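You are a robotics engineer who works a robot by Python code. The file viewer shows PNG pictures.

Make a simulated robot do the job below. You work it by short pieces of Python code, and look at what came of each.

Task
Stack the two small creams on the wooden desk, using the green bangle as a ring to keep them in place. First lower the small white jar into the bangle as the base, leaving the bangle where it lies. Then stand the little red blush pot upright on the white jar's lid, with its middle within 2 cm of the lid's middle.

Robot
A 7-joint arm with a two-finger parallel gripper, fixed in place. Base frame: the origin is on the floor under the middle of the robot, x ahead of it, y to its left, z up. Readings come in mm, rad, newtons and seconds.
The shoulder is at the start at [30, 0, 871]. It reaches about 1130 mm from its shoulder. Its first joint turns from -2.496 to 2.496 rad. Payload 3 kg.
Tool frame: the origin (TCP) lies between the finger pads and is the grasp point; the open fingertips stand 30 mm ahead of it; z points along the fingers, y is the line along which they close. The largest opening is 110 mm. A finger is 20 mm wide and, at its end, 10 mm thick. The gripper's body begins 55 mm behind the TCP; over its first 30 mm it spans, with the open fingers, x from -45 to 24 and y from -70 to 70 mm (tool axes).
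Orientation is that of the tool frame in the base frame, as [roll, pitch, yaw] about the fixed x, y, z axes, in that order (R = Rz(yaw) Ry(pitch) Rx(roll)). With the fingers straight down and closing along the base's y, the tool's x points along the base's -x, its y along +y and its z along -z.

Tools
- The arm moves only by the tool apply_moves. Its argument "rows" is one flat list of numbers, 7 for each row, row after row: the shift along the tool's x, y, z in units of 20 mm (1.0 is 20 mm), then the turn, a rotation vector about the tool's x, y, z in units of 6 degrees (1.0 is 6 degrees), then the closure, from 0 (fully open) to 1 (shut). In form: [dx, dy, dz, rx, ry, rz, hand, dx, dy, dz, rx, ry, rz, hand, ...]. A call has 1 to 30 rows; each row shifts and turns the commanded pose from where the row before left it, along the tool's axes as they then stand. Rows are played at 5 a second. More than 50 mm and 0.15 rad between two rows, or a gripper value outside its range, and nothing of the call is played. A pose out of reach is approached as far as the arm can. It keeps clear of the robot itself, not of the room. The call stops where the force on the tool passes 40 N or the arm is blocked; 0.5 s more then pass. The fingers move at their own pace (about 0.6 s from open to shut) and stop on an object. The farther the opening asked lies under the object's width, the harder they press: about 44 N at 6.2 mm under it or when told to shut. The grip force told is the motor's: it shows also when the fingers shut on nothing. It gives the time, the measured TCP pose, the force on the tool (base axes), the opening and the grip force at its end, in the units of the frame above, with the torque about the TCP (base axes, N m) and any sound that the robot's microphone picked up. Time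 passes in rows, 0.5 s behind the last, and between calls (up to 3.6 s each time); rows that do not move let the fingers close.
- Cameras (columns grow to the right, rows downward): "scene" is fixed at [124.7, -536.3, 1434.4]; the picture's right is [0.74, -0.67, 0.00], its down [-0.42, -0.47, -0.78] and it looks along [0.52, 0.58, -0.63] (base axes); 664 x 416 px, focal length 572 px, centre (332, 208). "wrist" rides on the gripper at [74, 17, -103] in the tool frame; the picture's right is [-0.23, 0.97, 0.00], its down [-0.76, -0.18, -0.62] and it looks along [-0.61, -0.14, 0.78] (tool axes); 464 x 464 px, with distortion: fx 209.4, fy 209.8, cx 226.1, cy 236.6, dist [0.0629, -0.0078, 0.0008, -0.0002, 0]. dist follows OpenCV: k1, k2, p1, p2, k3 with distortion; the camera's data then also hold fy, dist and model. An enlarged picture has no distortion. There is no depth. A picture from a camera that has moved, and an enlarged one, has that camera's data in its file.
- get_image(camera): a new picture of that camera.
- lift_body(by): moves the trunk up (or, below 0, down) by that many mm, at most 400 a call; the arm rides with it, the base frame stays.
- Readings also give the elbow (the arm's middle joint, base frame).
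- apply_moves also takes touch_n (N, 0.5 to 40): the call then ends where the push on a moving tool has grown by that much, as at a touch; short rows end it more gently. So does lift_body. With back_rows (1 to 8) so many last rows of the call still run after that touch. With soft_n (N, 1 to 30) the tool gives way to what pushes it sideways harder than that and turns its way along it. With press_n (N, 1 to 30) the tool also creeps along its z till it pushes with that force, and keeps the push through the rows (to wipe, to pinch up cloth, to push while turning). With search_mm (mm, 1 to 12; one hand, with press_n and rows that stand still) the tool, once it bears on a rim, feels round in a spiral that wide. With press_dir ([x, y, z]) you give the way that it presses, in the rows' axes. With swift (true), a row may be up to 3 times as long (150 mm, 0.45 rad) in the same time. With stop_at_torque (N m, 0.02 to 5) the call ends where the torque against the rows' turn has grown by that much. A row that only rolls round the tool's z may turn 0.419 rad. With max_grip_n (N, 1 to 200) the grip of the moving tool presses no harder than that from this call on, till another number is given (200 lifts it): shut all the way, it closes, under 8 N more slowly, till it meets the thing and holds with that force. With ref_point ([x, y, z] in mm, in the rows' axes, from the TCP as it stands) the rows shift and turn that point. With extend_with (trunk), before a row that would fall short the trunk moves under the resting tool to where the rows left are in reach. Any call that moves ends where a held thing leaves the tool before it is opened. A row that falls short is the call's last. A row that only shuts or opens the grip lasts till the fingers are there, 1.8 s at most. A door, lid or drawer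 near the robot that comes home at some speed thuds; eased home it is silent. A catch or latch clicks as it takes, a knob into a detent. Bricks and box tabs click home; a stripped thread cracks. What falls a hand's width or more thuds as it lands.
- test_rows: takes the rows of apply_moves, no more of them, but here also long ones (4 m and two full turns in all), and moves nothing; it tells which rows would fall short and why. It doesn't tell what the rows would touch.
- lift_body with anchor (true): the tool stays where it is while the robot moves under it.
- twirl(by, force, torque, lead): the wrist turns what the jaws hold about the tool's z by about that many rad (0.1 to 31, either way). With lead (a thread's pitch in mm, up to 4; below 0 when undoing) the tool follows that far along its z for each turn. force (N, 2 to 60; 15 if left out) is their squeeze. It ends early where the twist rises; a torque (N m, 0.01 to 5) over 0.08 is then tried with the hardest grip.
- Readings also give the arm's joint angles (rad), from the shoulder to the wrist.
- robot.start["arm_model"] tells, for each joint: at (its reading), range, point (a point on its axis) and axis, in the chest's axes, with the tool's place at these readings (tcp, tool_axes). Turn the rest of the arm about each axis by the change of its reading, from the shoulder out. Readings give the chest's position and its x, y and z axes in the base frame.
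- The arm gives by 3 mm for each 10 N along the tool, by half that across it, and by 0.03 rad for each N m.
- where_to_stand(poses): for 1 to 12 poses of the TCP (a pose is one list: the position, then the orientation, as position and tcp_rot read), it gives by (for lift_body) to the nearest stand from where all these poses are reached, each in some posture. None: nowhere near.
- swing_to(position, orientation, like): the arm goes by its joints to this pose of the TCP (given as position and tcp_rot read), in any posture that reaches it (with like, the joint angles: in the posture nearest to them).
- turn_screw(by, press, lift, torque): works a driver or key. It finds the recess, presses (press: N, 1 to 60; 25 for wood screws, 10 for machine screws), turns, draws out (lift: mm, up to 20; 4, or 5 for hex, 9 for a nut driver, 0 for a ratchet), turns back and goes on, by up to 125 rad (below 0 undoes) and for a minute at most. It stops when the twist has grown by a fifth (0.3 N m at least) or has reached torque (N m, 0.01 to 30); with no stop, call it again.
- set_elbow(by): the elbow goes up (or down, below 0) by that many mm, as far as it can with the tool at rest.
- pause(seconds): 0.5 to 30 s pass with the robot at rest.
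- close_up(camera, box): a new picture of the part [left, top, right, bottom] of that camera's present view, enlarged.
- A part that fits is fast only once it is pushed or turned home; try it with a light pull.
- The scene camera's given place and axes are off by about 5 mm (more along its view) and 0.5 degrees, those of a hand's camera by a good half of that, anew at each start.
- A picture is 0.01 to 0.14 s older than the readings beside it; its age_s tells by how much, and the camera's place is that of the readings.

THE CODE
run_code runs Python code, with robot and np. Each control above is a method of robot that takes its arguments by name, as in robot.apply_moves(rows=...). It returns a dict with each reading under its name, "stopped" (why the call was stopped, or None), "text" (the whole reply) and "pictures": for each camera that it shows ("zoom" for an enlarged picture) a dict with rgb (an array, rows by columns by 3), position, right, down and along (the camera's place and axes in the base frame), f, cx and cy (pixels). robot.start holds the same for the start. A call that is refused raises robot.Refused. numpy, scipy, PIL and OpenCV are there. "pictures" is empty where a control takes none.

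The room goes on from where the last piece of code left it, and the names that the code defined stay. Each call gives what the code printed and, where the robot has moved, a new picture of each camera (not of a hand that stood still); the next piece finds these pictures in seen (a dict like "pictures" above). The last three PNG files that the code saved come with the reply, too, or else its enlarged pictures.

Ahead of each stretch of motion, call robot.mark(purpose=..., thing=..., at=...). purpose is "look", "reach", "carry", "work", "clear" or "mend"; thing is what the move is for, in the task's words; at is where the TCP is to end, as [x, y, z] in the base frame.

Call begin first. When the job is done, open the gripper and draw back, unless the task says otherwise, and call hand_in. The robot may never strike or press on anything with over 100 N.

Request:
begin()

```text
The code runs in /workdir/runs/start0.
clock: 0.0
position: [588.8, 87.8, 1078.5]
tcp_rot: [3.141, 0.0, 3.141]
contact_force: [0.3, -0.3, -0.1]
torque: [-0.01, -0.04, 0.0]
finger_gap: 109.8
finger_force: 0.0
joint angles: [-0.29, 0.176, 0.094, 0.265, -0.164, 0.515, 0.197]
elbow: [361.5, 40.7, 1378.2]
trunk travel left (down, up): [-249.0, 241.0]
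chest position: [0.3, -0.5, 954.9]
chest axes: [[1.0, -0.0002, -0.0006], [0.0002, 1.0, 0.0], [0.0006, 0.0, 1.0]]
at 0 s; pictures: scene, wrist
```

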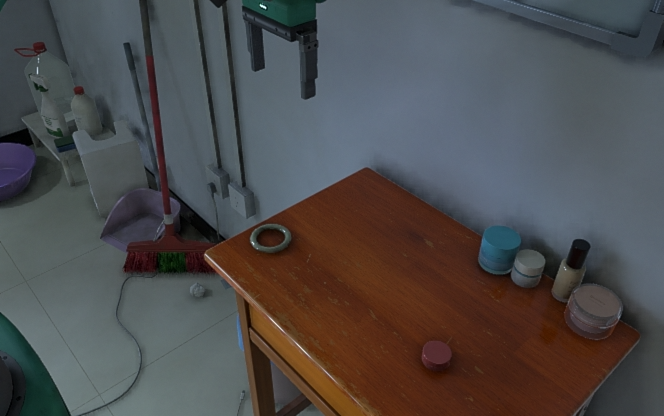

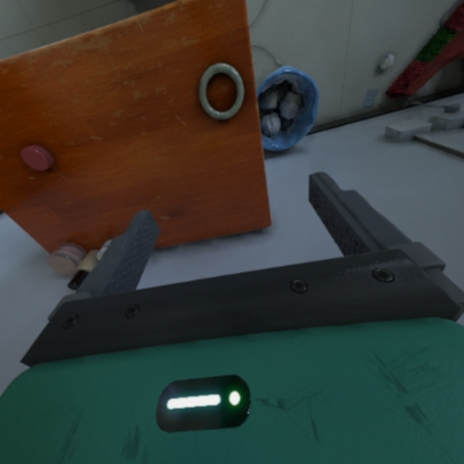

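```python
print(robot.start.keys())
print(robot.start['text'])
for k,p in robot.start['pictures'].items():
    print(k,{a:b for a,b in p.items() if a!='rgb'})
print(robot.start['arm_model'])
from PIL import Image
z1=robot.close_up(camera='scene',box=[460,210,640,350])
z2=robot.close_up(camera='scene',box=[230,205,320,275])
z3=robot.close_up(camera='scene',box=[400,325,480,385])
for z in (z1,z2,z3):
    print(z['text']); print({a:(b if a!='rgb' else b.shape) for a,b in z['pictures']['zoom'].items()})
```

```text
dict_keys(['stopped', 'text', 'clock', 'position', 'tcp_rot', 'contact_force', 'torque', 'finger_gap', 'finger_force', 'joint angles', 'elbow', 'trunk travel left (down, up)', 'chest position', 'chest axes', 'pictures', 'arm_model'])
clock: 0.0
position: [588.8, 87.8, 1078.5]
tcp_rot: [3.141, 0.0, 3.141]
contact_force: [0.3, -0.3, -0.1]
torque: [-0.01, -0.04, 0.0]
finger_gap: 109.8
finger_force: 0.0
joint angles: [-0.29, 0.176, 0.094, 0.265, -0.164, 0.515, 0.197]
elbow: [361.5, 40.7, 1378.2]
trunk travel left (down, up): [-249.0, 241.0]
chest position: [0.3, -0.5, 954.9]
chest axes: [[1.0, -0.0002, -0.0006], [0.0002, 1.0, 0.0], [0.0006, 0.0, 1.0]]
scene {'position': array([ 124.7, -536.3, 1434.4]), 'right': array([ 0.7449, -0.6671,  0.    ]), 'down': array([-0.4203, -0.4694, -0.7765]), 'along': array([ 0.5181,  0.5785, -0.6301]), 'f': 571.5, 'cx': 332.0, 'cy': 208.0, 'age_s': 0.07}
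wrist {'position': array([ 514.2,  103.3, 1181.5]), 'right': array([2.271e-01, 9.738e-01, 5.000e-04]), 'down': array([ 0.7618, -0.1779,  0.623 ]), 'along': array([ 0.6068, -0.1411, -0.7823]), 'f': 209.4, 'cx': 226.1, 'cy': 236.6, 'fy': 209.8, 'dist': array([ 0.0629, -0.0078,  0.0008, -0.0002,  0.    ]), 'model': 'radial', 'age_s': 0.035}
{'at': [-0.2892, 0.1761, 0.09477, 0.26581, -0.16336, 0.51417, 0.19775], 'range': [[-2.46091, 2.46091], [-0.41888, 0.64577], [-0.62832, 0.62832], [-0.29671, 0.64577], [-2.86234, 2.86234], [-0.68068, 0.68068], [-3.00197, 3.00197]], 'point': [[29.5, 0.0, -83.5], [65.2, 10.7, 139.9], [136.5, 24.8, 264.0], [358.9, 41.1, 425.4], [429.4, 55.3, 423.4], [586.6, 86.7, 321.9], [586.6, 86.7, 261.9]], 'axis': [[0.0006, 0.0, -1.0], [-0.8554, 2.8755, -0.0005], [1.6562, 0.4925, -1.0072], [-0.7567, 3.8736, 0.65], [0.9802, 0.1962, -0.028], [-0.5888, 2.9417, -0.0002], [0.0003, 0.0, -1.0]], 'slides': [False, False, False, False, False, False, False], 'tcp': [586.6, 86.7, 126.9], 'tool_axes': [[-1.0, 0.0003, -0.0003], [0.0003, 1.0, 0.0], [0.0003, 0.0, -1.0]]}
2.97 times; it has an f, cx and cy of its own
{'position': array([ 124.7, -536.3, 1434.4]), 'right': array([ 0.7449, -0.6671,  0.    ]), 'down': array([-0.4203, -0.4694, -0.7765]), 'along': array([ 0.5181,  0.5785, -0.6301]), 'f': 1698.1, 'cx': -315.8, 'cy': -5.9, 'age_s': 0.07, 'rgb': (416, 664, 3)}
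5.94 times; it has an f, cx and cy of its own
{'position': array([ 124.7, -536.3, 1434.4]), 'right': array([ 0.7449, -0.6671,  0.    ]), 'down': array([-0.4203, -0.4694, -0.7765]), 'along': array([ 0.5181,  0.5785, -0.6301]), 'f': 3396.2, 'cx': 670.7, 'cy': 17.8, 'age_s': 0.07, 'rgb': (416, 664, 3)}
6.93 times; it has an f, cx and cy of its own
{'position': array([ 124.7, -536.3, 1434.4]), 'right': array([ 0.7449, -0.6671,  0.    ]), 'down': array([-0.4203, -0.4694, -0.7765]), 'along': array([ 0.5181,  0.5785, -0.6301]), 'f': 3962.2, 'cx': -416.8, 'cy': -811.2, 'age_s': 0.07, 'rgb': (416, 664, 3)}
at 0 s; pictures: 002_zoom.png, 003_zoom.png, 004_zoom.png
```

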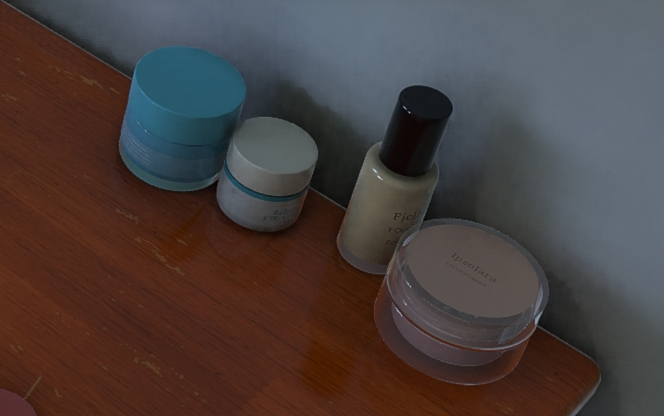

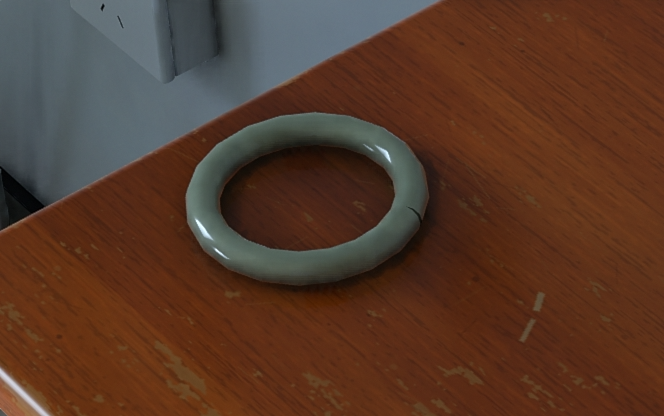

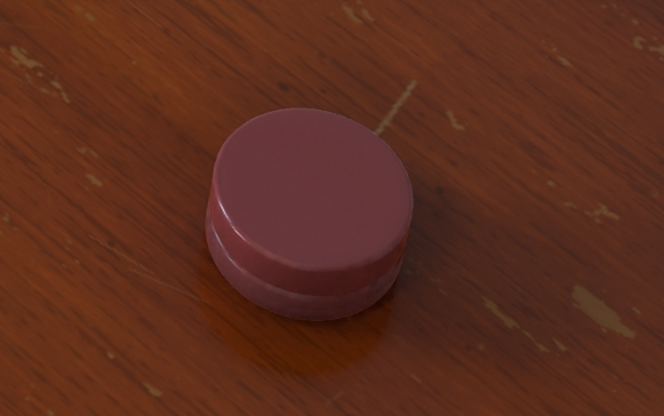

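```python
S1,S2,S3=[z['pictures']['zoom'] for z in (z1,z2,z3)]
W1=robot.close_up(camera='wrist',box=[180,50,265,135])['pictures']['zoom']
W2=robot.close_up(camera='wrist',box=[0,120,80,200])['pictures']['zoom']
W3=robot.close_up(camera='wrist',box=[0,0,300,300])['pictures']['zoom']
for z in (W1,W2,W3):
    print({a:(b if a!='rgb' else b.shape) for a,b in z.items()})
```

```text
{'position': array([ 514.2,  103.3, 1181.5]), 'right': array([2.271e-01, 9.738e-01, 5.000e-04]), 'down': array([ 0.7618, -0.1779,  0.623 ]), 'along': array([ 0.6068, -0.1411, -0.7823]), 'f': 1160.6, 'cx': 251.2, 'cy': 1004.9, 'age_s': 0.035, 'rgb': (464, 464, 3)}
{'position': array([ 514.2,  103.3, 1181.5]), 'right': array([2.271e-01, 9.738e-01, 5.000e-04]), 'down': array([ 0.7618, -0.1779,  0.623 ]), 'along': array([ 0.6068, -0.1411, -0.7823]), 'f': 1258.4, 'cx': 1295.0, 'cy': 672.4, 'age_s': 0.035, 'rgb': (464, 464, 3)}
{'position': array([ 514.2,  103.3, 1181.5]), 'right': array([2.271e-01, 9.738e-01, 5.000e-04]), 'down': array([ 0.7618, -0.1779,  0.623 ]), 'along': array([ 0.6068, -0.1411, -0.7823]), 'f': 339.9, 'cx': 345.6, 'cy': 361.5, 'age_s': 0.035, 'rgb': (464, 464, 3)}
at 0 s; pictures: 005_zoom.png, 006_zoom.png, 007_zoom.png
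```

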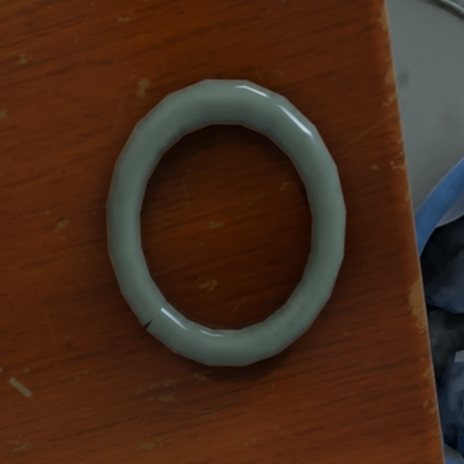

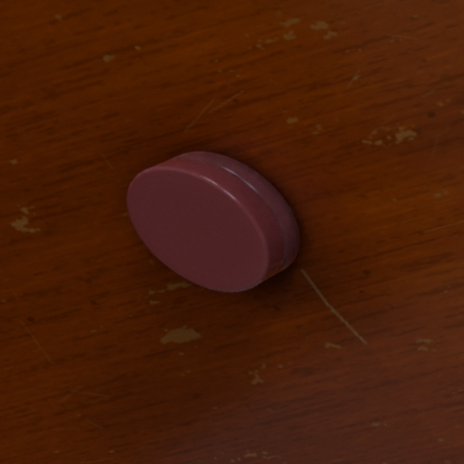

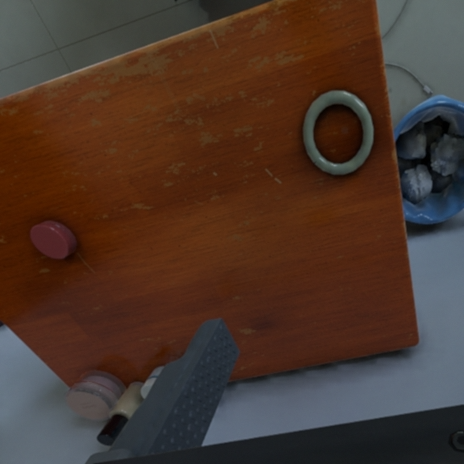

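```python
import cv2
def ray(p,uv):
    u,v=uv
    if 'dist' in p:
        K=np.array([[p['f'],0,p['cx']],[0,p['fy'],p['cy']],[0,0,1]])
        x,y=cv2.undistortPoints(np.array([[[u,v]]],float),K,np.array(p['dist']))[0,0]
    else:
        x,y=(u-p['cx'])/p['f'],(v-p['cy'])/p['f']
    d=p['along']+x*p['right']+y*p['down']
    return np.array(p['position'],float),d/np.linalg.norm(d)
def tri(*obs):
    A=np.zeros((3,3));b=np.zeros(3);rs=[]
    for p,uv in obs:
        o,d=ray(p,uv);M=np.eye(3)-np.outer(d,d);A+=M;b+=M@o;rs.append((o,M))
    X=np.linalg.solve(A,b)
    return X.round(1),[round(float(np.linalg.norm(M@(X-o))),1) for o,M in rs]
def onz(p,uv,z):
    o,d=ray(p,uv);return o+d*(z-o[2])/d[2]
def proj(p,X):
    X=np.atleast_2d(X)-p['position']
    z=X@p['along'];x=X@p['right']/z;y=X@p['down']/z
    if 'dist' in p:
        k1,k2,p1,p2,k3=p['dist'];r2=x*x+y*y;s=1+k1*r2+k2*r2**2+k3*r2**3
        x,y=x*s+2*p1*x*y+p2*(r2+2*x*x),y*s+p1*(r2+2*y*y)+2*p2*x*y
        return np.c_[p['f']*x+p['cx'],p['fy']*y+p['cy']]
    return np.c_[p['f']*x+p['cx'],p['f']*y+p['cy']]
SC=robot.start['pictures']['scene'];WR=robot.start['pictures']['wrist']
print('bangle',tri((S2,(307,198)),(W1,(226,224))))
print('crack',tri((S2,(415,213)),(W1,(148,324))))
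print('mark',tri((S2,(540,301)),(W1,(20,387))))
print('pot top',tri((S3,(313,187)),(W2,(197,229))))
print('scratch end',tri((S3,(415,83)),(W2,(365,343))))
print('blot',tri((S3,(600,311)),(W2,(180,336))))
print('corner',tri((SC,(366,167)),(W3,(418,344))))
print('powder',tri((S1,(472,268)),(W3,(88,404))))
```

```text
bangle (array([543.6,  89.4, 761.4]), [2.0, 2.0])
crack (array([562.2,  60. , 764.7]), [3.0, 3.0])
mark (array([570.7,  13.4, 757.4]), [3.2, 3.2])
pot top (array([ 567. , -268.3,  776.9]), [4.2, 4.2])
scratch end (array([ 616.9, -257.7,  758.3]), [4.8, 4.8])
blot (array([ 599.6, -318.9,  758.6]), [4.9, 4.9])
corner (array([832.9, 143.8, 753.5]), [4.2, 4.2])
powder (array([ 793.2, -375. ,  804.7]), [3.5, 3.5])
at 0 s; pictures: none, as the robot has not moved
```

```python
S4=robot.close_up(camera='scene',box=[485,230,575,300])['pictures']['zoom']
def save(p,name,scale=2,pts=None,gain=1.5):
    im=np.clip(p['rgb'].astype(float)*gain,0,255).astype(np.uint8)
    im=cv2.resize(im,None,fx=scale,fy=scale,interpolation=cv2.INTER_CUBIC)
    if pts is not None:
        for q in pts:
            cv2.circle(im,(int(round((q[0]+.5)*scale-.5)),int(round((q[1]+.5)*scale-.5))),1,(0,255,0),-1)
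    Image.fromarray(im).save(name)
save(S4,'a.png')
```

```text
at 0 s; pictures: a.png
```

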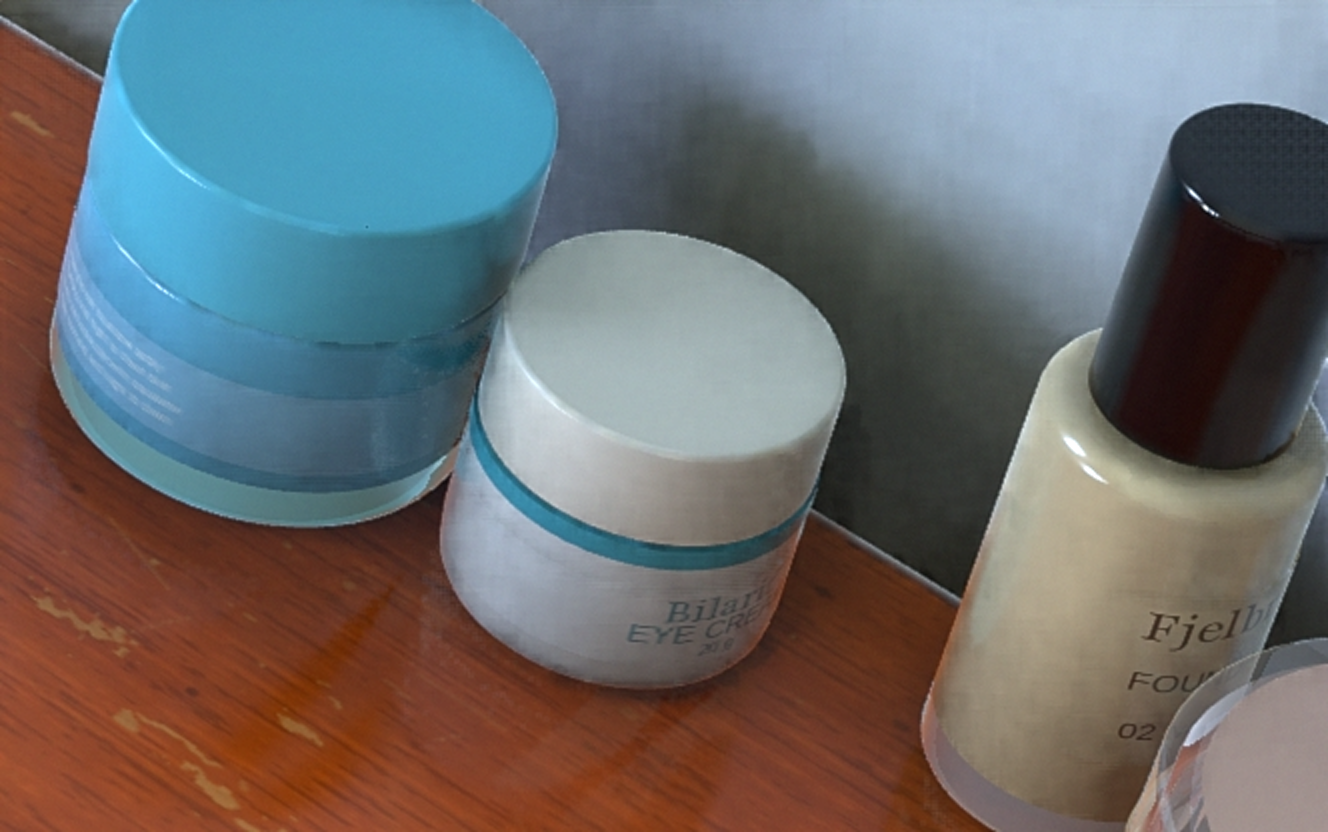

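```python
from scipy.optimize import least_squares
def fitcyl(p,top,bot,z0,x0,rb_off=0):
    def res(v):
        x,y,r,h=v
        a=[np.hypot(*(onz(p,q,z0+h)[:2]-[x,y]))-r for q in top]
        b=[np.hypot(*(onz(p,q,z0+1)[:2]-[x,y]))-(r-rb_off) for q in bot]
        return a+b
    s=least_squares(res,x0);return s.x.round(1),np.abs(s.fun).max().round(2)
h=lambda L:[((a+.5)/2-.5,(b+.5)/2-.5) for a,b in L]
for z0 in (750,757,764):
  print(z0)
  print('white',fitcyl(S4,h([(505,305),(540,255),(630,230),(730,250),(810,305),(845,375),(815,435),(720,460),(620,436),(545,386)]),h([(443,560),(480,630),(560,675),(640,689),(720,672),(765,635)]),z0,[800,-230,22,40],1))
  print('blue',fitcyl(S1,[(134,70),(150,51),(178,46),(215,55),(240,75),(246,92),(235,111),(203,118),(165,108),(142,91)],[(120,150),(135,175),(160,188),(186,191),(212,184)],z0,[800,-180,30,50]))
  print('powder',fitcyl(S1,[(398,245),(420,222),(450,218),(500,233),(535,262),(548,292),(535,322)],[(375,315),(390,350),(430,377),(470,385),(505,377)],z0,[800,-380,30,50]))
  print('pot',fitcyl(S3,[(213,175),(235,130),(295,108),(360,122),(400,160),(413,205),(390,250),(325,268),(260,250),(225,215)],[(207,240),(225,280),(265,310),(320,321),(370,308),(398,275)],z0,[570,-270,20,20],1))
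  print('bottle base',[onz(S1,q,z0).round() for q in [(337,240),(346,261),(378,274)]])
  print('back edge',[onz(S1,q,z0).round() for q in [(0,2),(130,78),(312,188),(345,208),(540,326),(590,358)]])
  print('corners',[onz(SC,q,z0).round() for q in [(366,167),(204,254),(641,334)]])
print('bottle top',[onz(S1,(426,103),z).round() for z in (850,860,870,880)])
```

```text
750
white (array([ 799.9, -258.4,   22. ,   46.6]), np.float64(1.13))
blue (array([ 797.6, -203.2,   29.6,   57.1]), np.float64(0.96))
powder (array([ 796.6, -373.5,   36.1,   43.9]), np.float64(1.12))
pot (array([ 566.9, -264.8,   20.1,   19.9]), np.float64(0.83))
bottle base [array([ 810., -302.,  750.]), array([ 800., -314.,  750.]), array([ 805., -330.,  750.])]
back edge [array([832., -48., 750.]), array([ 834., -147.,  750.]), array([ 835., -271.,  750.]), array([ 835., -292.,  750.]), array([ 835., -405.,  750.]), array([ 834., -431.,  750.])]
corners [array([831., 146., 750.]), array([438., 146., 750.]), array([ 832., -439.,  750.])]
757
white (array([ 793. , -261.2,   21.8,   46.1]), np.float64(1.13))
blue (array([ 790.7, -206.6,   29.3,   56.5]), np.float64(0.95))
powder (array([ 789.7, -375.2,   35.7,   43.4]), np.float64(1.11))
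pot (array([ 562.4, -267.6,   19.9,   19.7]), np.float64(0.83))
bottle base [array([ 803., -305.,  757.]), array([ 793., -316.,  757.]), array([ 798., -332.,  757.])]
back edge [array([825., -53., 757.]), array([ 827., -151.,  757.]), array([ 827., -274.,  757.]), array([ 827., -295.,  757.]), array([ 828., -406.,  757.]), array([ 827., -432.,  757.])]
corners [array([824., 139., 757.]), array([435., 139., 757.]), array([ 825., -440.,  757.])]
764
white (array([ 786.1, -264.1,   21.6,   45.7]), np.float64(1.12))
blue (array([ 783.8, -210. ,   29. ,   55.9]), np.float64(0.94))
powder (array([ 782.8, -376.8,   35.4,   43. ]), np.float64(1.1))
pot (array([ 557.9, -270.4,   19.7,   19.5]), np.float64(0.83))
bottle base [array([ 796., -307.,  764.]), array([ 786., -318.,  764.]), array([ 791., -334.,  764.])]
back edge [array([817., -58., 764.]), array([ 820., -155.,  764.]), array([ 820., -277.,  764.]), array([ 820., -297.,  764.]), array([ 820., -407.,  764.]), array([ 819., -434.,  764.])]
corners [array([816., 132., 764.]), array([432., 132., 764.]), array([ 818., -441.,  764.])]
bottle top [array([ 827., -315.,  850.]), array([ 815., -319.,  860.]), array([ 803., -323.,  870.]), array([ 791., -327.,  880.])]
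at 0 s; pictures: none, as the robot has not moved
```

```python
S5=robot.close_up(camera='scene',box=[150,130,290,260])['pictures']['zoom']
W5=robot.close_up(camera='wrist',box=[300,40,464,204])['pictures']['zoom']
S6=robot.close_up(camera='scene',box=[420,0,664,150])['pictures']['zoom']
save(S5,'a.png');save(W5,'b.png');save(S6,'c.png')
```

```text
at 0 s; pictures: a.png, b.png, c.png
```

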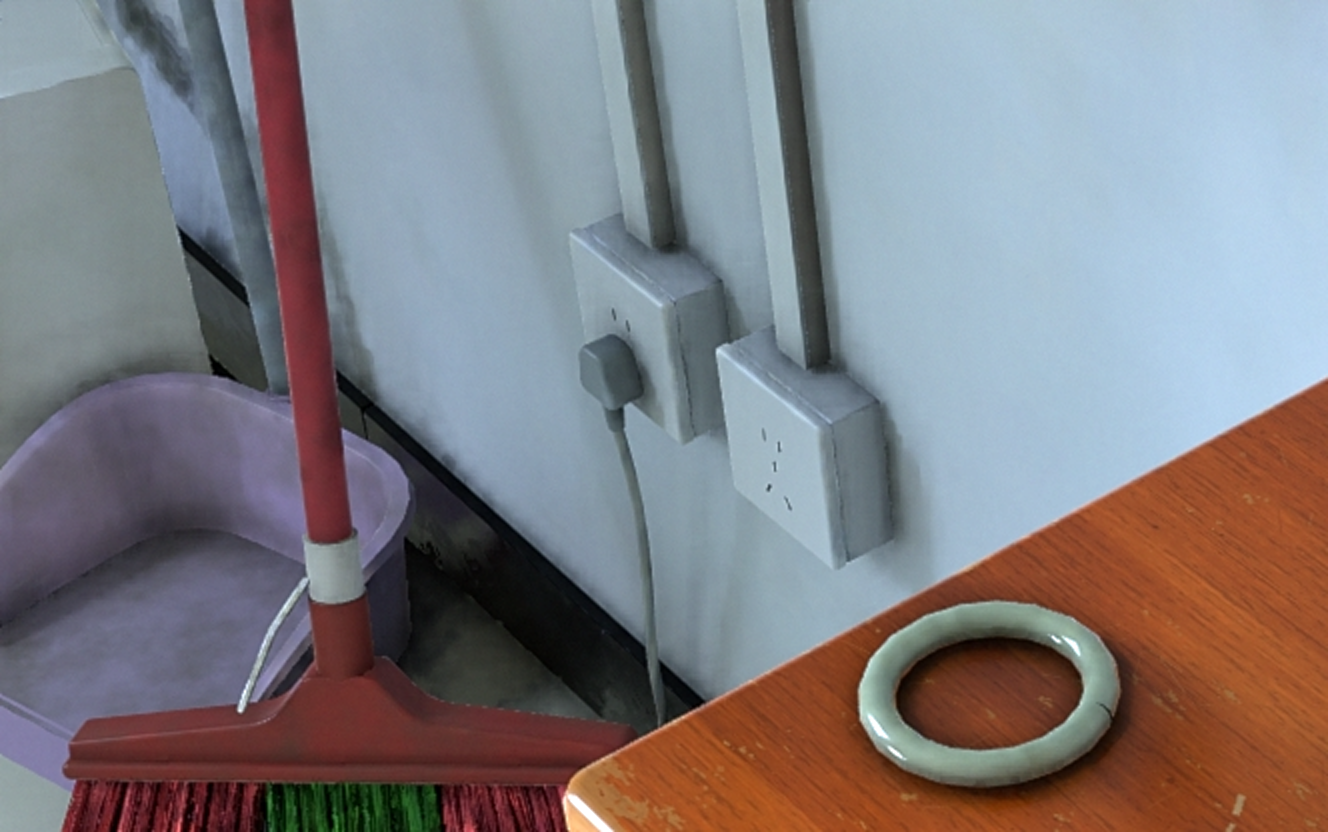

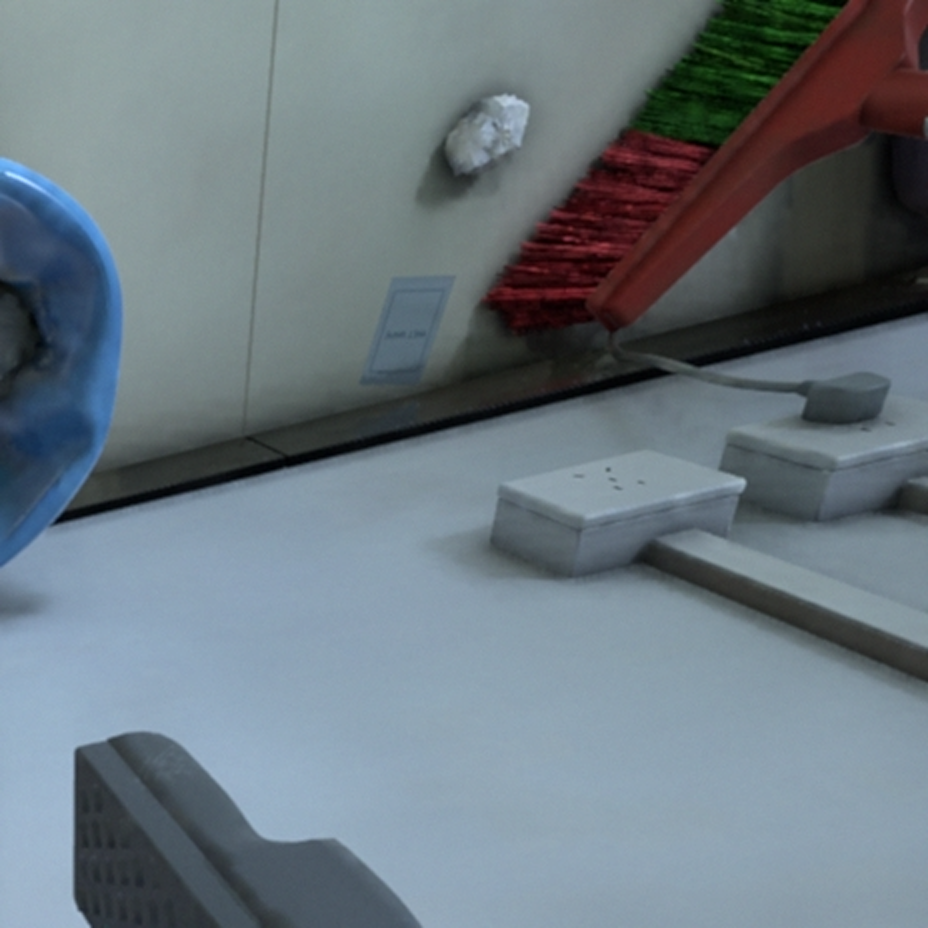

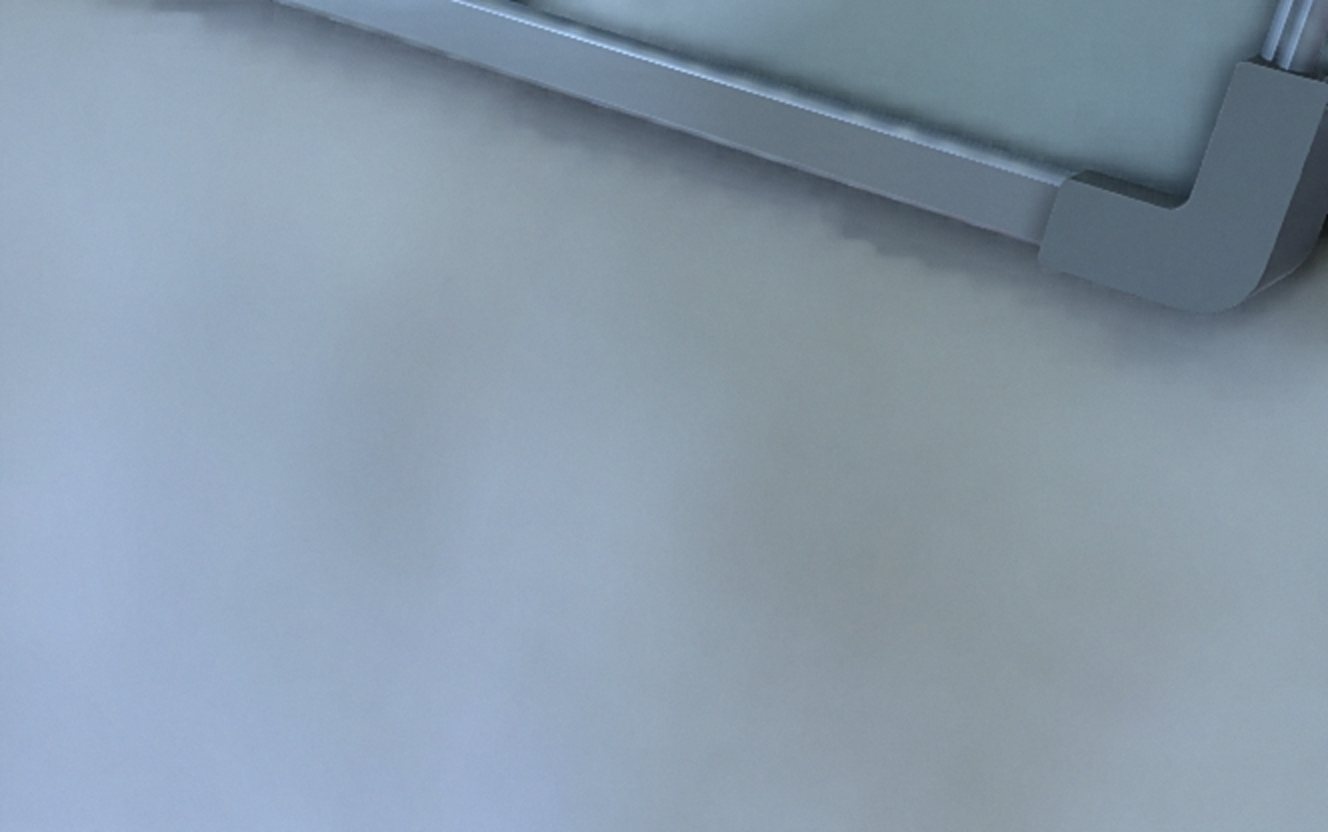

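```python
H=lambda a,b:((a+.5)/2-.5,(b+.5)/2-.5)
print(tri((S5,H(881,402)),(W5,H(572,577))))
print(tri((S5,H(893,538)),(W5,H(490,543))))
print(tri((S5,H(722,279)),(W5,H(817,521))))
print(tri((S5,H(826,428)),(W5,H(583,521))))
print('paper',tri((SC,(198,290)),(W5,H(487,133))))
print('floor/skirting',onz(W5,H(247,437),0),onz(W5,H(480,378),0),onz(S5,H(600,715),0),onz(S5,H(470,600),0))
def onx(p,uv,x):
    o,d=ray(p,uv);return o+d*(x-o[0])/d[0]
for x in (825,840):
    print([onx(S6,H(*q),x).round() for q in [(280,2),(1040,243),(1220,312)]])
G=robot.close_up(camera='scene',box=[200,0,360,110])['pictures']['zoom'];save(G,'a.png')
```

```text
(array([861.5, 638.4, 385. ]), [0.8, 0.8])
(array([859. , 633.8, 306.3]), [2.4, 2.4])
(array([860.9, 771.8, 385.1]), [0.0, 0.0])
(array([826.5, 632.7, 390.9]), [0.6, 0.6])
paper (array([ 6.729e+02,  7.555e+02, -7.000e-01]), [0.3, 0.3])
floor/skirting [844.92138884 599.22205846   0.        ] [843.02962256 782.77166827   0.        ] [834.10265425 935.38088247   0.        ] [ 831.49013135 1075.25737085    0.        ]
[array([ 825.,  -55., 1149.]), array([ 825., -266., 1149.]), array([ 825., -308., 1147.])]
[array([ 840.,  -44., 1143.]), array([ 840., -260., 1143.]), array([ 840., -303., 1141.])]
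at 0 s; pictures: a.png
```

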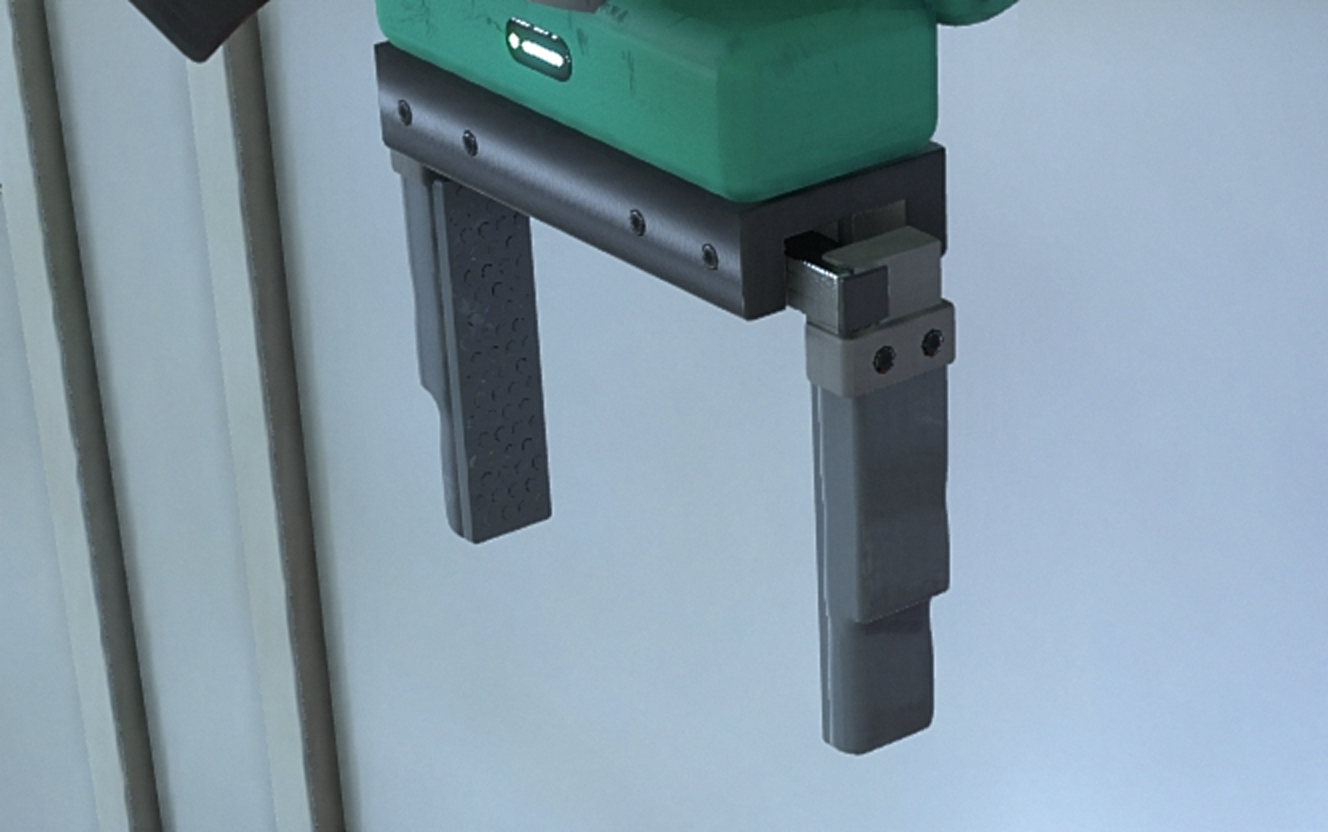

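```python
P=np.array([[578.8,142.7,1048.5],[598.8,142.7,1048.5],[578.8,32.9,1048.5],[598.8,32.9,1048.5]])
print((proj(G,P)+.5)*2-.5)
print(proj(WR,P))
for n,q in dict(railL_bot=(383,145),railL_top=(375,46),railR_bot=(748,320),railR_top=(742,212),greenR=(722,190),greenL=(378,10)).items():
    print(n,(onx(G,H(*q),588.8-23)-[588.8,87.8,1078.5]).round(1))
for a,b in [((405,112),(383,275)),((470,143),(299,286)),((637,221),(132,311)),((710,256),(71,321)),((742,212),(20,361))]:
    X,r=tri((G,H(*a)),(WR,b));print(X-[588.8,87.8,1078.5],r)
W6=robot.close_up(camera='wrist',box=[110,190,180,260])['pictures']['zoom']
W7=robot.close_up(camera='wrist',box=[290,155,360,225])['pictures']['zoom']
save(W6,'a.png',pts=proj(W6,P));save(W7,'b.png',pts=proj(W7,P))
```

```text
[[488.83189044 532.18049542]
 [568.56502545 503.20793613]
 [836.05994692 726.08797031]
 [917.58585956 692.40971267]]
[[307.75928597 173.83858453]
 [307.31451753 200.66254507]
 [151.69475074 207.44023118]
 [163.15401397 229.10203938]]
railL_bot [-23.   59.4  51.3]
railL_top [-23.   58.7  70.1]
railR_bot [-23.  -50.7  51.4]
railR_top [-23.  -50.5  70.6]
greenR [-23.  -45.2  72.9]
greenL [-23.   56.5  77.4]
[-25.1  45.5  63.8] [2.0, 2.0]
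[-25.5  24.5  64.1] [2.1, 2.1]
[-25.7 -25.5  64.5] [2.2, 2.2]
[-25.6 -45.9  64.3] [2.2, 2.2]
[-25.2 -54.6  74.5] [2.0, 2.0]
at 0 s; pictures: a.png, b.png
```

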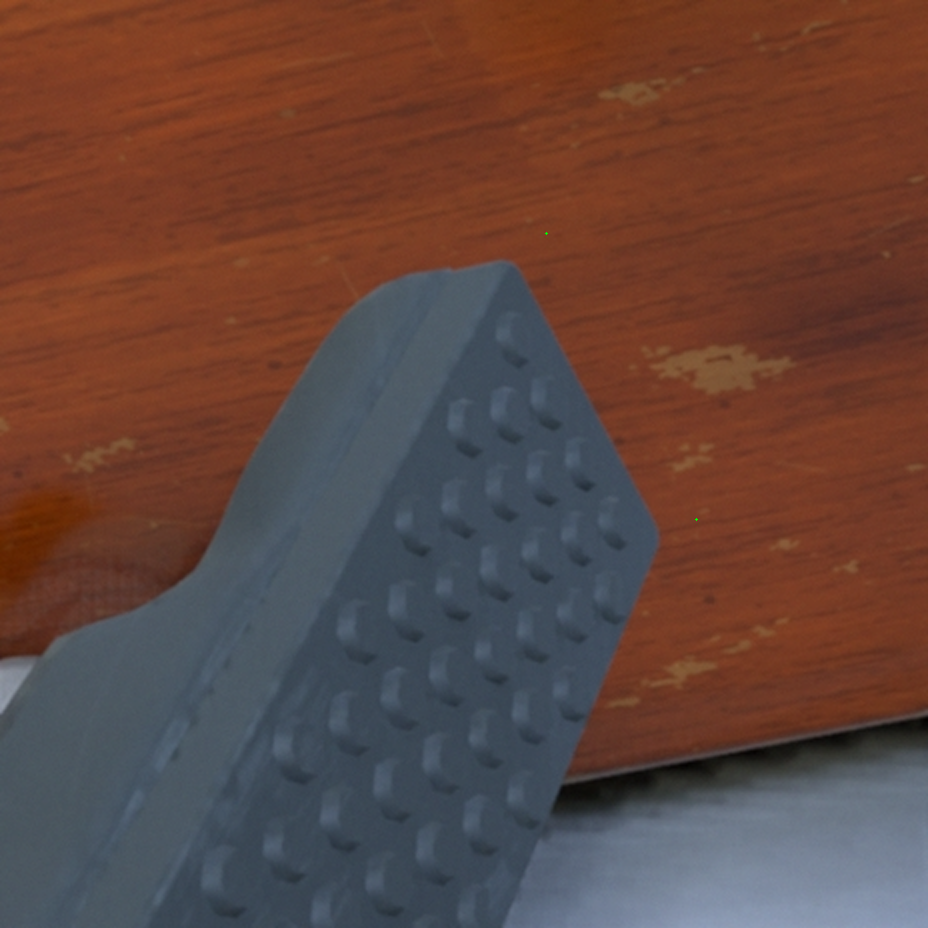

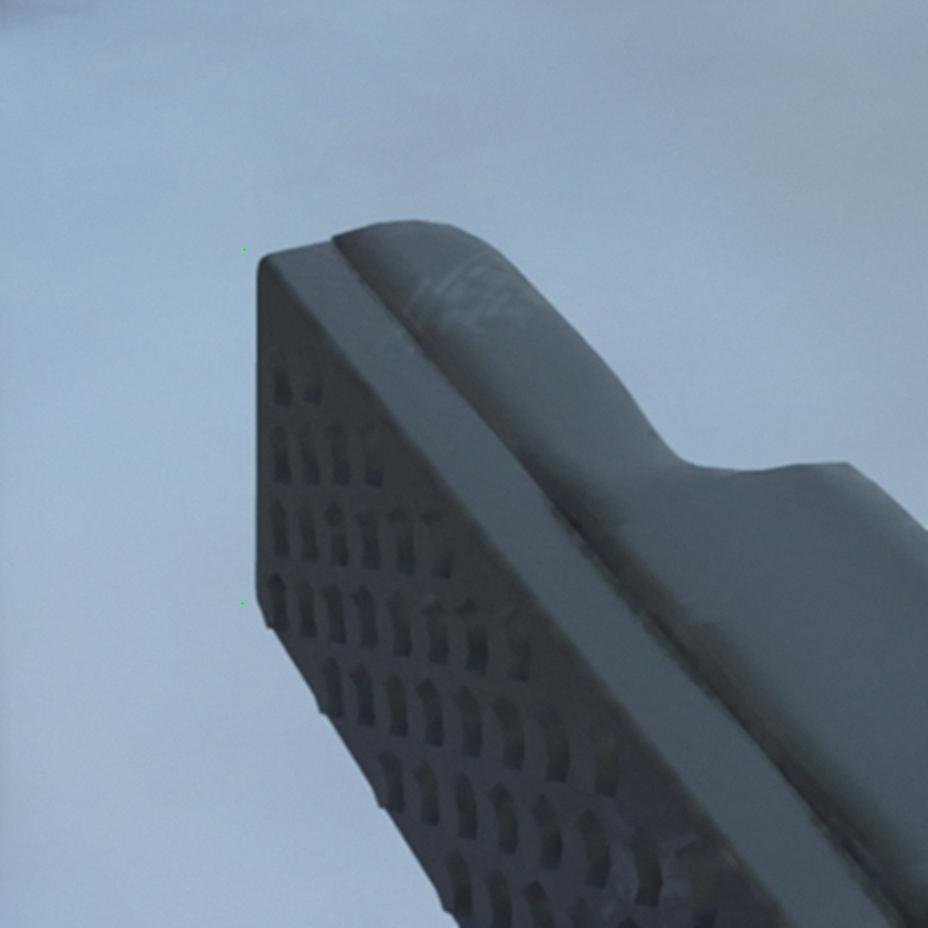

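```python
from scipy.spatial.transform import Rotation as Rot, Slerp
from scipy.interpolate import CubicSpline
def Rtool(th,ph=0,ps=0):
    th=np.radians(th)
    y=np.array([np.cos(th),np.sin(th),0]);z=np.array([0,0,-1.]);x=np.cross(y,z)
    R=np.c_[x,y,z]
    # ph>0: body leans to the camera side ; ps>0: body leans to tool -y
    return R@Rot.from_euler('y',-ph,degrees=True).as_matrix()@Rot.from_euler('x',-ps,degrees=True).as_matrix()
def Rof(r): return Rot.from_euler('xyz',r['tcp_rot']).as_matrix()
cur=dict(p=np.array(robot.start['position'],float),R=Rof(robot.start),g=0.0)
def rows_from(poses,st=None):
    st=st or cur
    p,R=st['p'],st['R'];rows=[]
    for q,Q,g in poses:
        d=R.T@(q-p);w=Rot.from_matrix(R.T@Q).as_rotvec()
        assert np.linalg.norm(d)<=49.5 and np.linalg.norm(w)<=0.149,(np.linalg.norm(d),np.linalg.norm(w))
        rows+=list(d/20)+list(np.degrees(w)/6)+[float(np.clip(g,0,1))]
        p,R=q,Q
    return [float(x) for x in rows]
def bez(ctrl,t):
    c=np.array(ctrl,float)
    while len(c)>1:c=c[:-1]*(1-t)+c[1:]*t
    return c[0]
def plan(ctrl,R1,g1,n,rot=(0,1),gr=(0,1),st=None):
    st=st or cur
    ctrl=[st['p']]+[np.array(c,float) for c in ctrl]
    T=np.linspace(0,1,400);C=np.array([bez(ctrl,t) for t in T])
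    L=np.r_[0,np.cumsum(np.linalg.norm(np.diff(C,axis=0),axis=1))];L=L/L[-1] if L[-1]>0 else T
    sl=Slerp([0,1],Rot.from_matrix([st['R'],R1]));out=[]
    for i in range(1,n+1):
        t=i/n;s=3*t*t-2*t**3
        a=np.clip((s-rot[0])/(rot[1]-rot[0]),0,1);b=np.clip((s-gr[0])/(gr[1]-gr[0]),0,1)
        out.append((bez(ctrl,np.interp(s,L,T)),sl(a).as_matrix(),st['g']+(g1-st['g'])*b))
    return out
def play(poses,**kw):
    r=robot.apply_moves(rows=rows_from(poses),**kw)
    print(r['text'])
    if r['stopped']: cur.update(p=np.array(r['position'],float),R=Rof(r),g=poses[-1][2])
    else: cur.update(p=poses[-1][0],R=poses[-1][1],g=poses[-1][2])
    return r
R0=Rof(robot.start);p0=np.array(robot.start['position'])
camT=dict(position=R0.T@(WR['position']-p0),**{k:R0.T@WR[k] for k in('right','down','along')})
def wcam(p,R):
    c={k:v for k,v in WR.items() if k!='rgb'};c['position']=p+R@camT['position']
    for k in('right','down','along'):c[k]=R@camT[k]
    return c
Rg=Rtool(15,12)
print(Rg.round(3))
pre=np.array([758,-250,895.])
c=wcam(pre,Rg)
print('jar',proj(c,[[796,-260,803],[796,-260,757],[858,-260,757],[858,-260,100]]))
print('tips',proj(c,[pre+Rg@np.array([10,s*33,30]) for s in(-1,1)]))
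ps=plan([[700,-150,1000],pre],Rg,0.4,16)
print(robot.test_rows(rows=rows_from(ps+[(np.array([795,-258,803.]),Rg,0.4)][:0]))['text'])
e=lambda R:list(Rot.from_matrix(R).as_euler('xyz'))
print(robot.where_to_stand(poses=[[795,-258,803]+e(Rg),[543,89,803]+e(Rg),[565,-268,790]+e(Rtool(15))])['text'])
d=Rg.T@(np.array([795,-258,803.])-pre)/20
print(robot.test_rows(rows=rows_from(ps)+list(d)+[0,0,0,0.4])['text'])
```

```text
[[-0.253  0.966  0.054]
 [ 0.945  0.259 -0.201]
 [-0.208  0.    -0.978]]
jar [[263.69888287 162.09909383]
 [256.92647759 138.2877204 ]
 [314.29555081 138.41604432]
 [247.63724881  30.28070514]]
tips [[180.40050576 201.43942346]
 [273.53299255 181.49248816]]
every row is in reach
by: None
would fall short: row 17 (row 17: the arm can't take that pose from this posture; short by 22.0 mm and 0.0 rad; no clear posture reaches the last pose from here; it does with the tool turned by [0.227, -0.122, 0.035] rad about the base axes; with extend_with the robot looks for a place from which the rows are in reach)
at 0 s; pictures: scene, wrist
```

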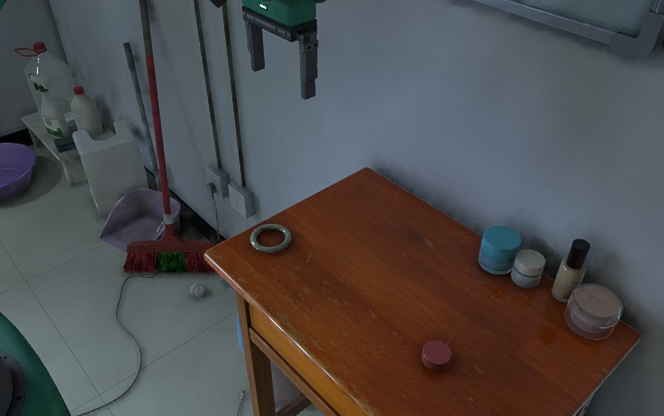

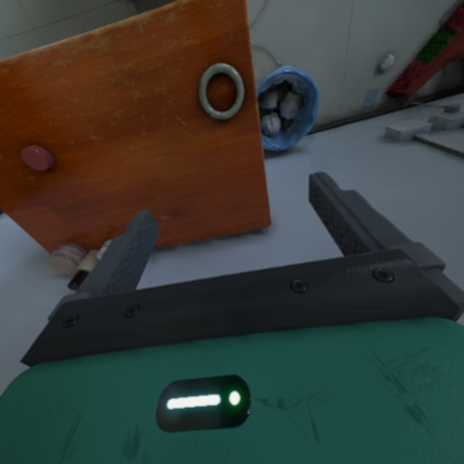

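```python
import re
gc=np.array([796,-260,785.])  # grasp centre on the jar axis
def tcp_for(R,gc=gc,back=18): return gc-R[:,2]*back
def one_row(p,R,g=0.4,st=None):
    st=st or cur
    return [float(x) for x in list(st['R'].T@(p-st['p'])/20)+list(np.degrees(Rot.from_matrix(st['R'].T@R).as_rotvec())/6)+[g]]
for th,ph,ps_ in [(0,0,0),(0,0,10),(0,0,15),(0,0,20),(0,0,25),(15,12,10),(15,12,15),(20,20,0),(20,30,0),(25,25,0),(30,20,0),(30,30,0),(20,20,5),(20,20,10),(-20,0,15),(90,20,0),(90,30,0),(70,15,0),(70,20,0)]:
    R=Rtool(th,ph,ps_);p=tcp_for(R)
    t=robot.test_rows(rows=one_row(p,R))['text']
    m=re.search(r'short by [^;]*',t)
    w=p-195*R[:,2]
    print(th,ph,ps_,R[:,2].round(2),'wrist',w.round(),round(np.hypot(w[0]-30,w[1])),m.group(0) if m else t,'|',robot.where_to_stand(poses=[list(p)+e(R)])['text'])
```

```text
0 0 0 [ 0.  0. -1.] wrist [ 796. -260.  998.] 809 short by 63.0 mm and 0.192 rad | by: None
0 0 10 [ 0.17  0.   -0.98] wrist [ 759. -260.  995.] 774 every row is in reach | by: 100.0
0 0 15 [ 0.26  0.   -0.97] wrist [ 741. -260.  991.] 757 every row is in reach | by: 100.0
0 0 20 [ 0.34  0.   -0.94] wrist [ 723. -260.  985.] 740 every row is in reach | by: 0.0
0 0 25 [ 0.42  0.   -0.91] wrist [ 706. -260.  978.] 724 every row is in reach | by: 0.0
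15 12 10 [ 0.22 -0.15 -0.96] wrist [ 749. -227.  990.] 754 every row is in reach | by: 100.0
15 12 15 [ 0.3  -0.13 -0.94] wrist [ 732. -233.  986.] 739 every row is in reach | by: 0.0
20 20 0 [ 0.12 -0.32 -0.94] wrist [ 771. -192.  985.] 765 every row is in reach | by: 100.0
20 30 0 [ 0.17 -0.47 -0.87] wrist [ 760. -160.  969.] 747 every row is in reach | by: 0.0
25 25 0 [ 0.18 -0.38 -0.91] wrist [ 758. -178.  978.] 750 every row is in reach | by: 0.0
30 20 0 [ 0.17 -0.3  -0.94] wrist [ 760. -197.  985.] 756 every row is in reach | by: 100.0
30 30 0 [ 0.25 -0.43 -0.87] wrist [ 743. -168.  969.] 732 every row is in reach | by: 0.0
20 20 5 [ 0.2  -0.29 -0.94] wrist [ 754. -198.  984.] 750 every row is in reach | by: 100.0
20 20 10 [ 0.28 -0.26 -0.93] wrist [ 737. -205.  982.] 736 every row is in reach | by: 0.0
-20 0 15 [ 0.24 -0.09 -0.97] wrist [ 744. -241.  991.] 754 every row is in reach | by: 100.0
90 20 0 [ 0.34 -0.   -0.94] wrist [ 723. -260.  985.] 740 every row is in reach | by: 0.0
90 30 0 [ 0.5  -0.   -0.87] wrist [ 690. -260.  969.] 709 every row is in reach | by: 0.0
70 15 0 [ 0.24 -0.09 -0.97] wrist [ 744. -241.  991.] 754 every row is in reach | by: 100.0
70 20 0 [ 0.32 -0.12 -0.94] wrist [ 728. -235.  985.] 736 every row is in reach | by: 0.0
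at 0 s; pictures: scene, wrist
```

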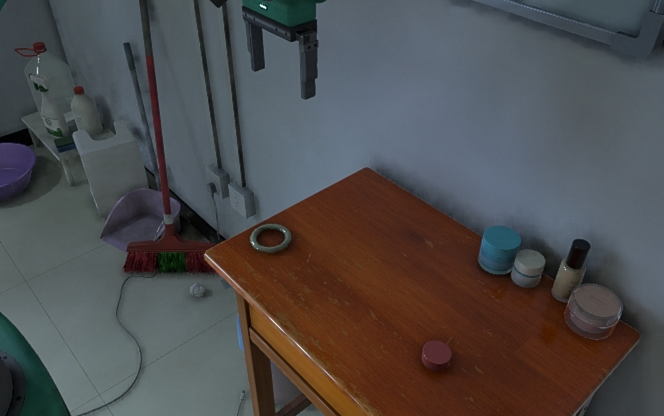

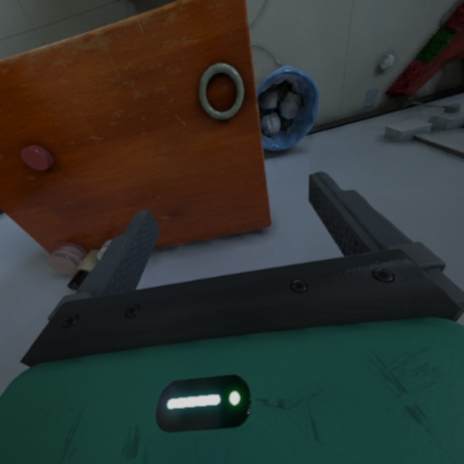

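```python
Rg=Rtool(22,23)
pg=np.array([796,-260,800.])-7*Rg[:,2]
pre=np.array([775,-256,876.])
c=wcam(pre,Rg)
print('jar',proj(c,[[796,-260,803],[796,-260,757]]))
print('tips',proj(c,[pre+Rg@np.array([10,s*33,30]) for s in(-1,1)]))
ps=plan([[735,-215,1010],pre],Rg,0.4,17,rot=(0,0.95),gr=(0.1,0.7))
t=robot.test_rows(rows=rows_from(ps)+one_row(pg,Rg,st=dict(p=pre,R=Rg)))['text'];print(t)
if t.startswith('every'):
    robot.mark(purpose='reach',thing='small white jar',at=[float(x) for x in pg])
    r=play(ps)
    print(cur['p'],e(Rg))
```

```text
jar [[244.97512812 154.71441741]
 [238.44426444 119.21261683]]
tips [[180.40050576 201.43942346]
 [273.53299255 181.49248816]]
every row is in reach
clock: 4.6
position: [772.2, -257.1, 876.4]
tcp_rot: [-3.138, 0.408, 1.956]
contact_force: [-0.9, -0.5, 0.3]
torque: [0.03, 0.02, -0.01]
finger_gap: 66.1
finger_force: 0.1
joint angles: [0.072, 0.414, 0.101, 0.11, -0.41, 0.41, 1.012]
elbow: [518.9, -96.7, 1164.7]
joints allow a turn about the tool's z of: [2.269, -4.014]
trunk travel left (down, up): [-249.0, 241.0]
chest position: [0.4, -0.5, 955.0]
chest axes: [[1.0, -0.0001, -0.0008], [0.0001, 1.0, 0.0], [0.0008, 0.0, 1.0]]
[ 775. -256.  876.] [np.float64(3.141592653589793), np.float64(0.4014257279586957), np.float64(1.9547687622336491)]
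at 5 s; pictures: scene, wrist
```

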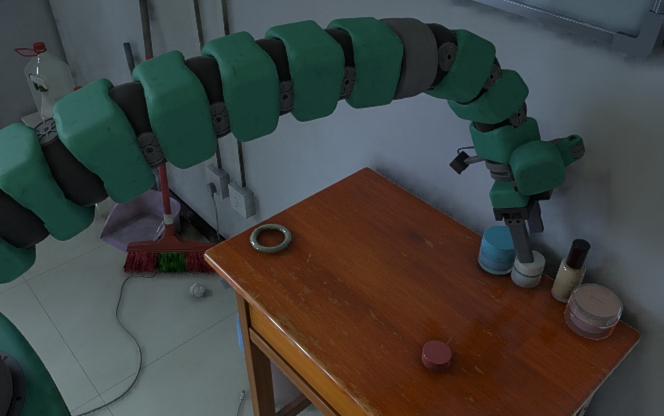

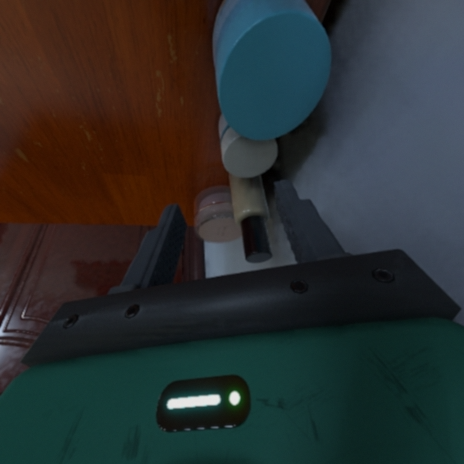

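```python
SC2,WR2=seen['scene'],seen['wrist']
G2=robot.close_up(camera='scene',box=[430,90,630,290])['pictures']['zoom'];save(G2,'a.png')
W8=robot.close_up(camera='wrist',box=[190,90,310,210])['pictures']['zoom'];save(W8,'b.png',gain=2)
W9=robot.close_up(camera='wrist',box=[130,0,410,280])['pictures']['zoom'];save(W9,'c.png',gain=2)
print(W8['position'],WR2['position'])
```

```text
[ 748.6 -151.2  943.3] [ 748.6 -151.2  943.3]
at 5 s; pictures: a.png, b.png, c.png
```

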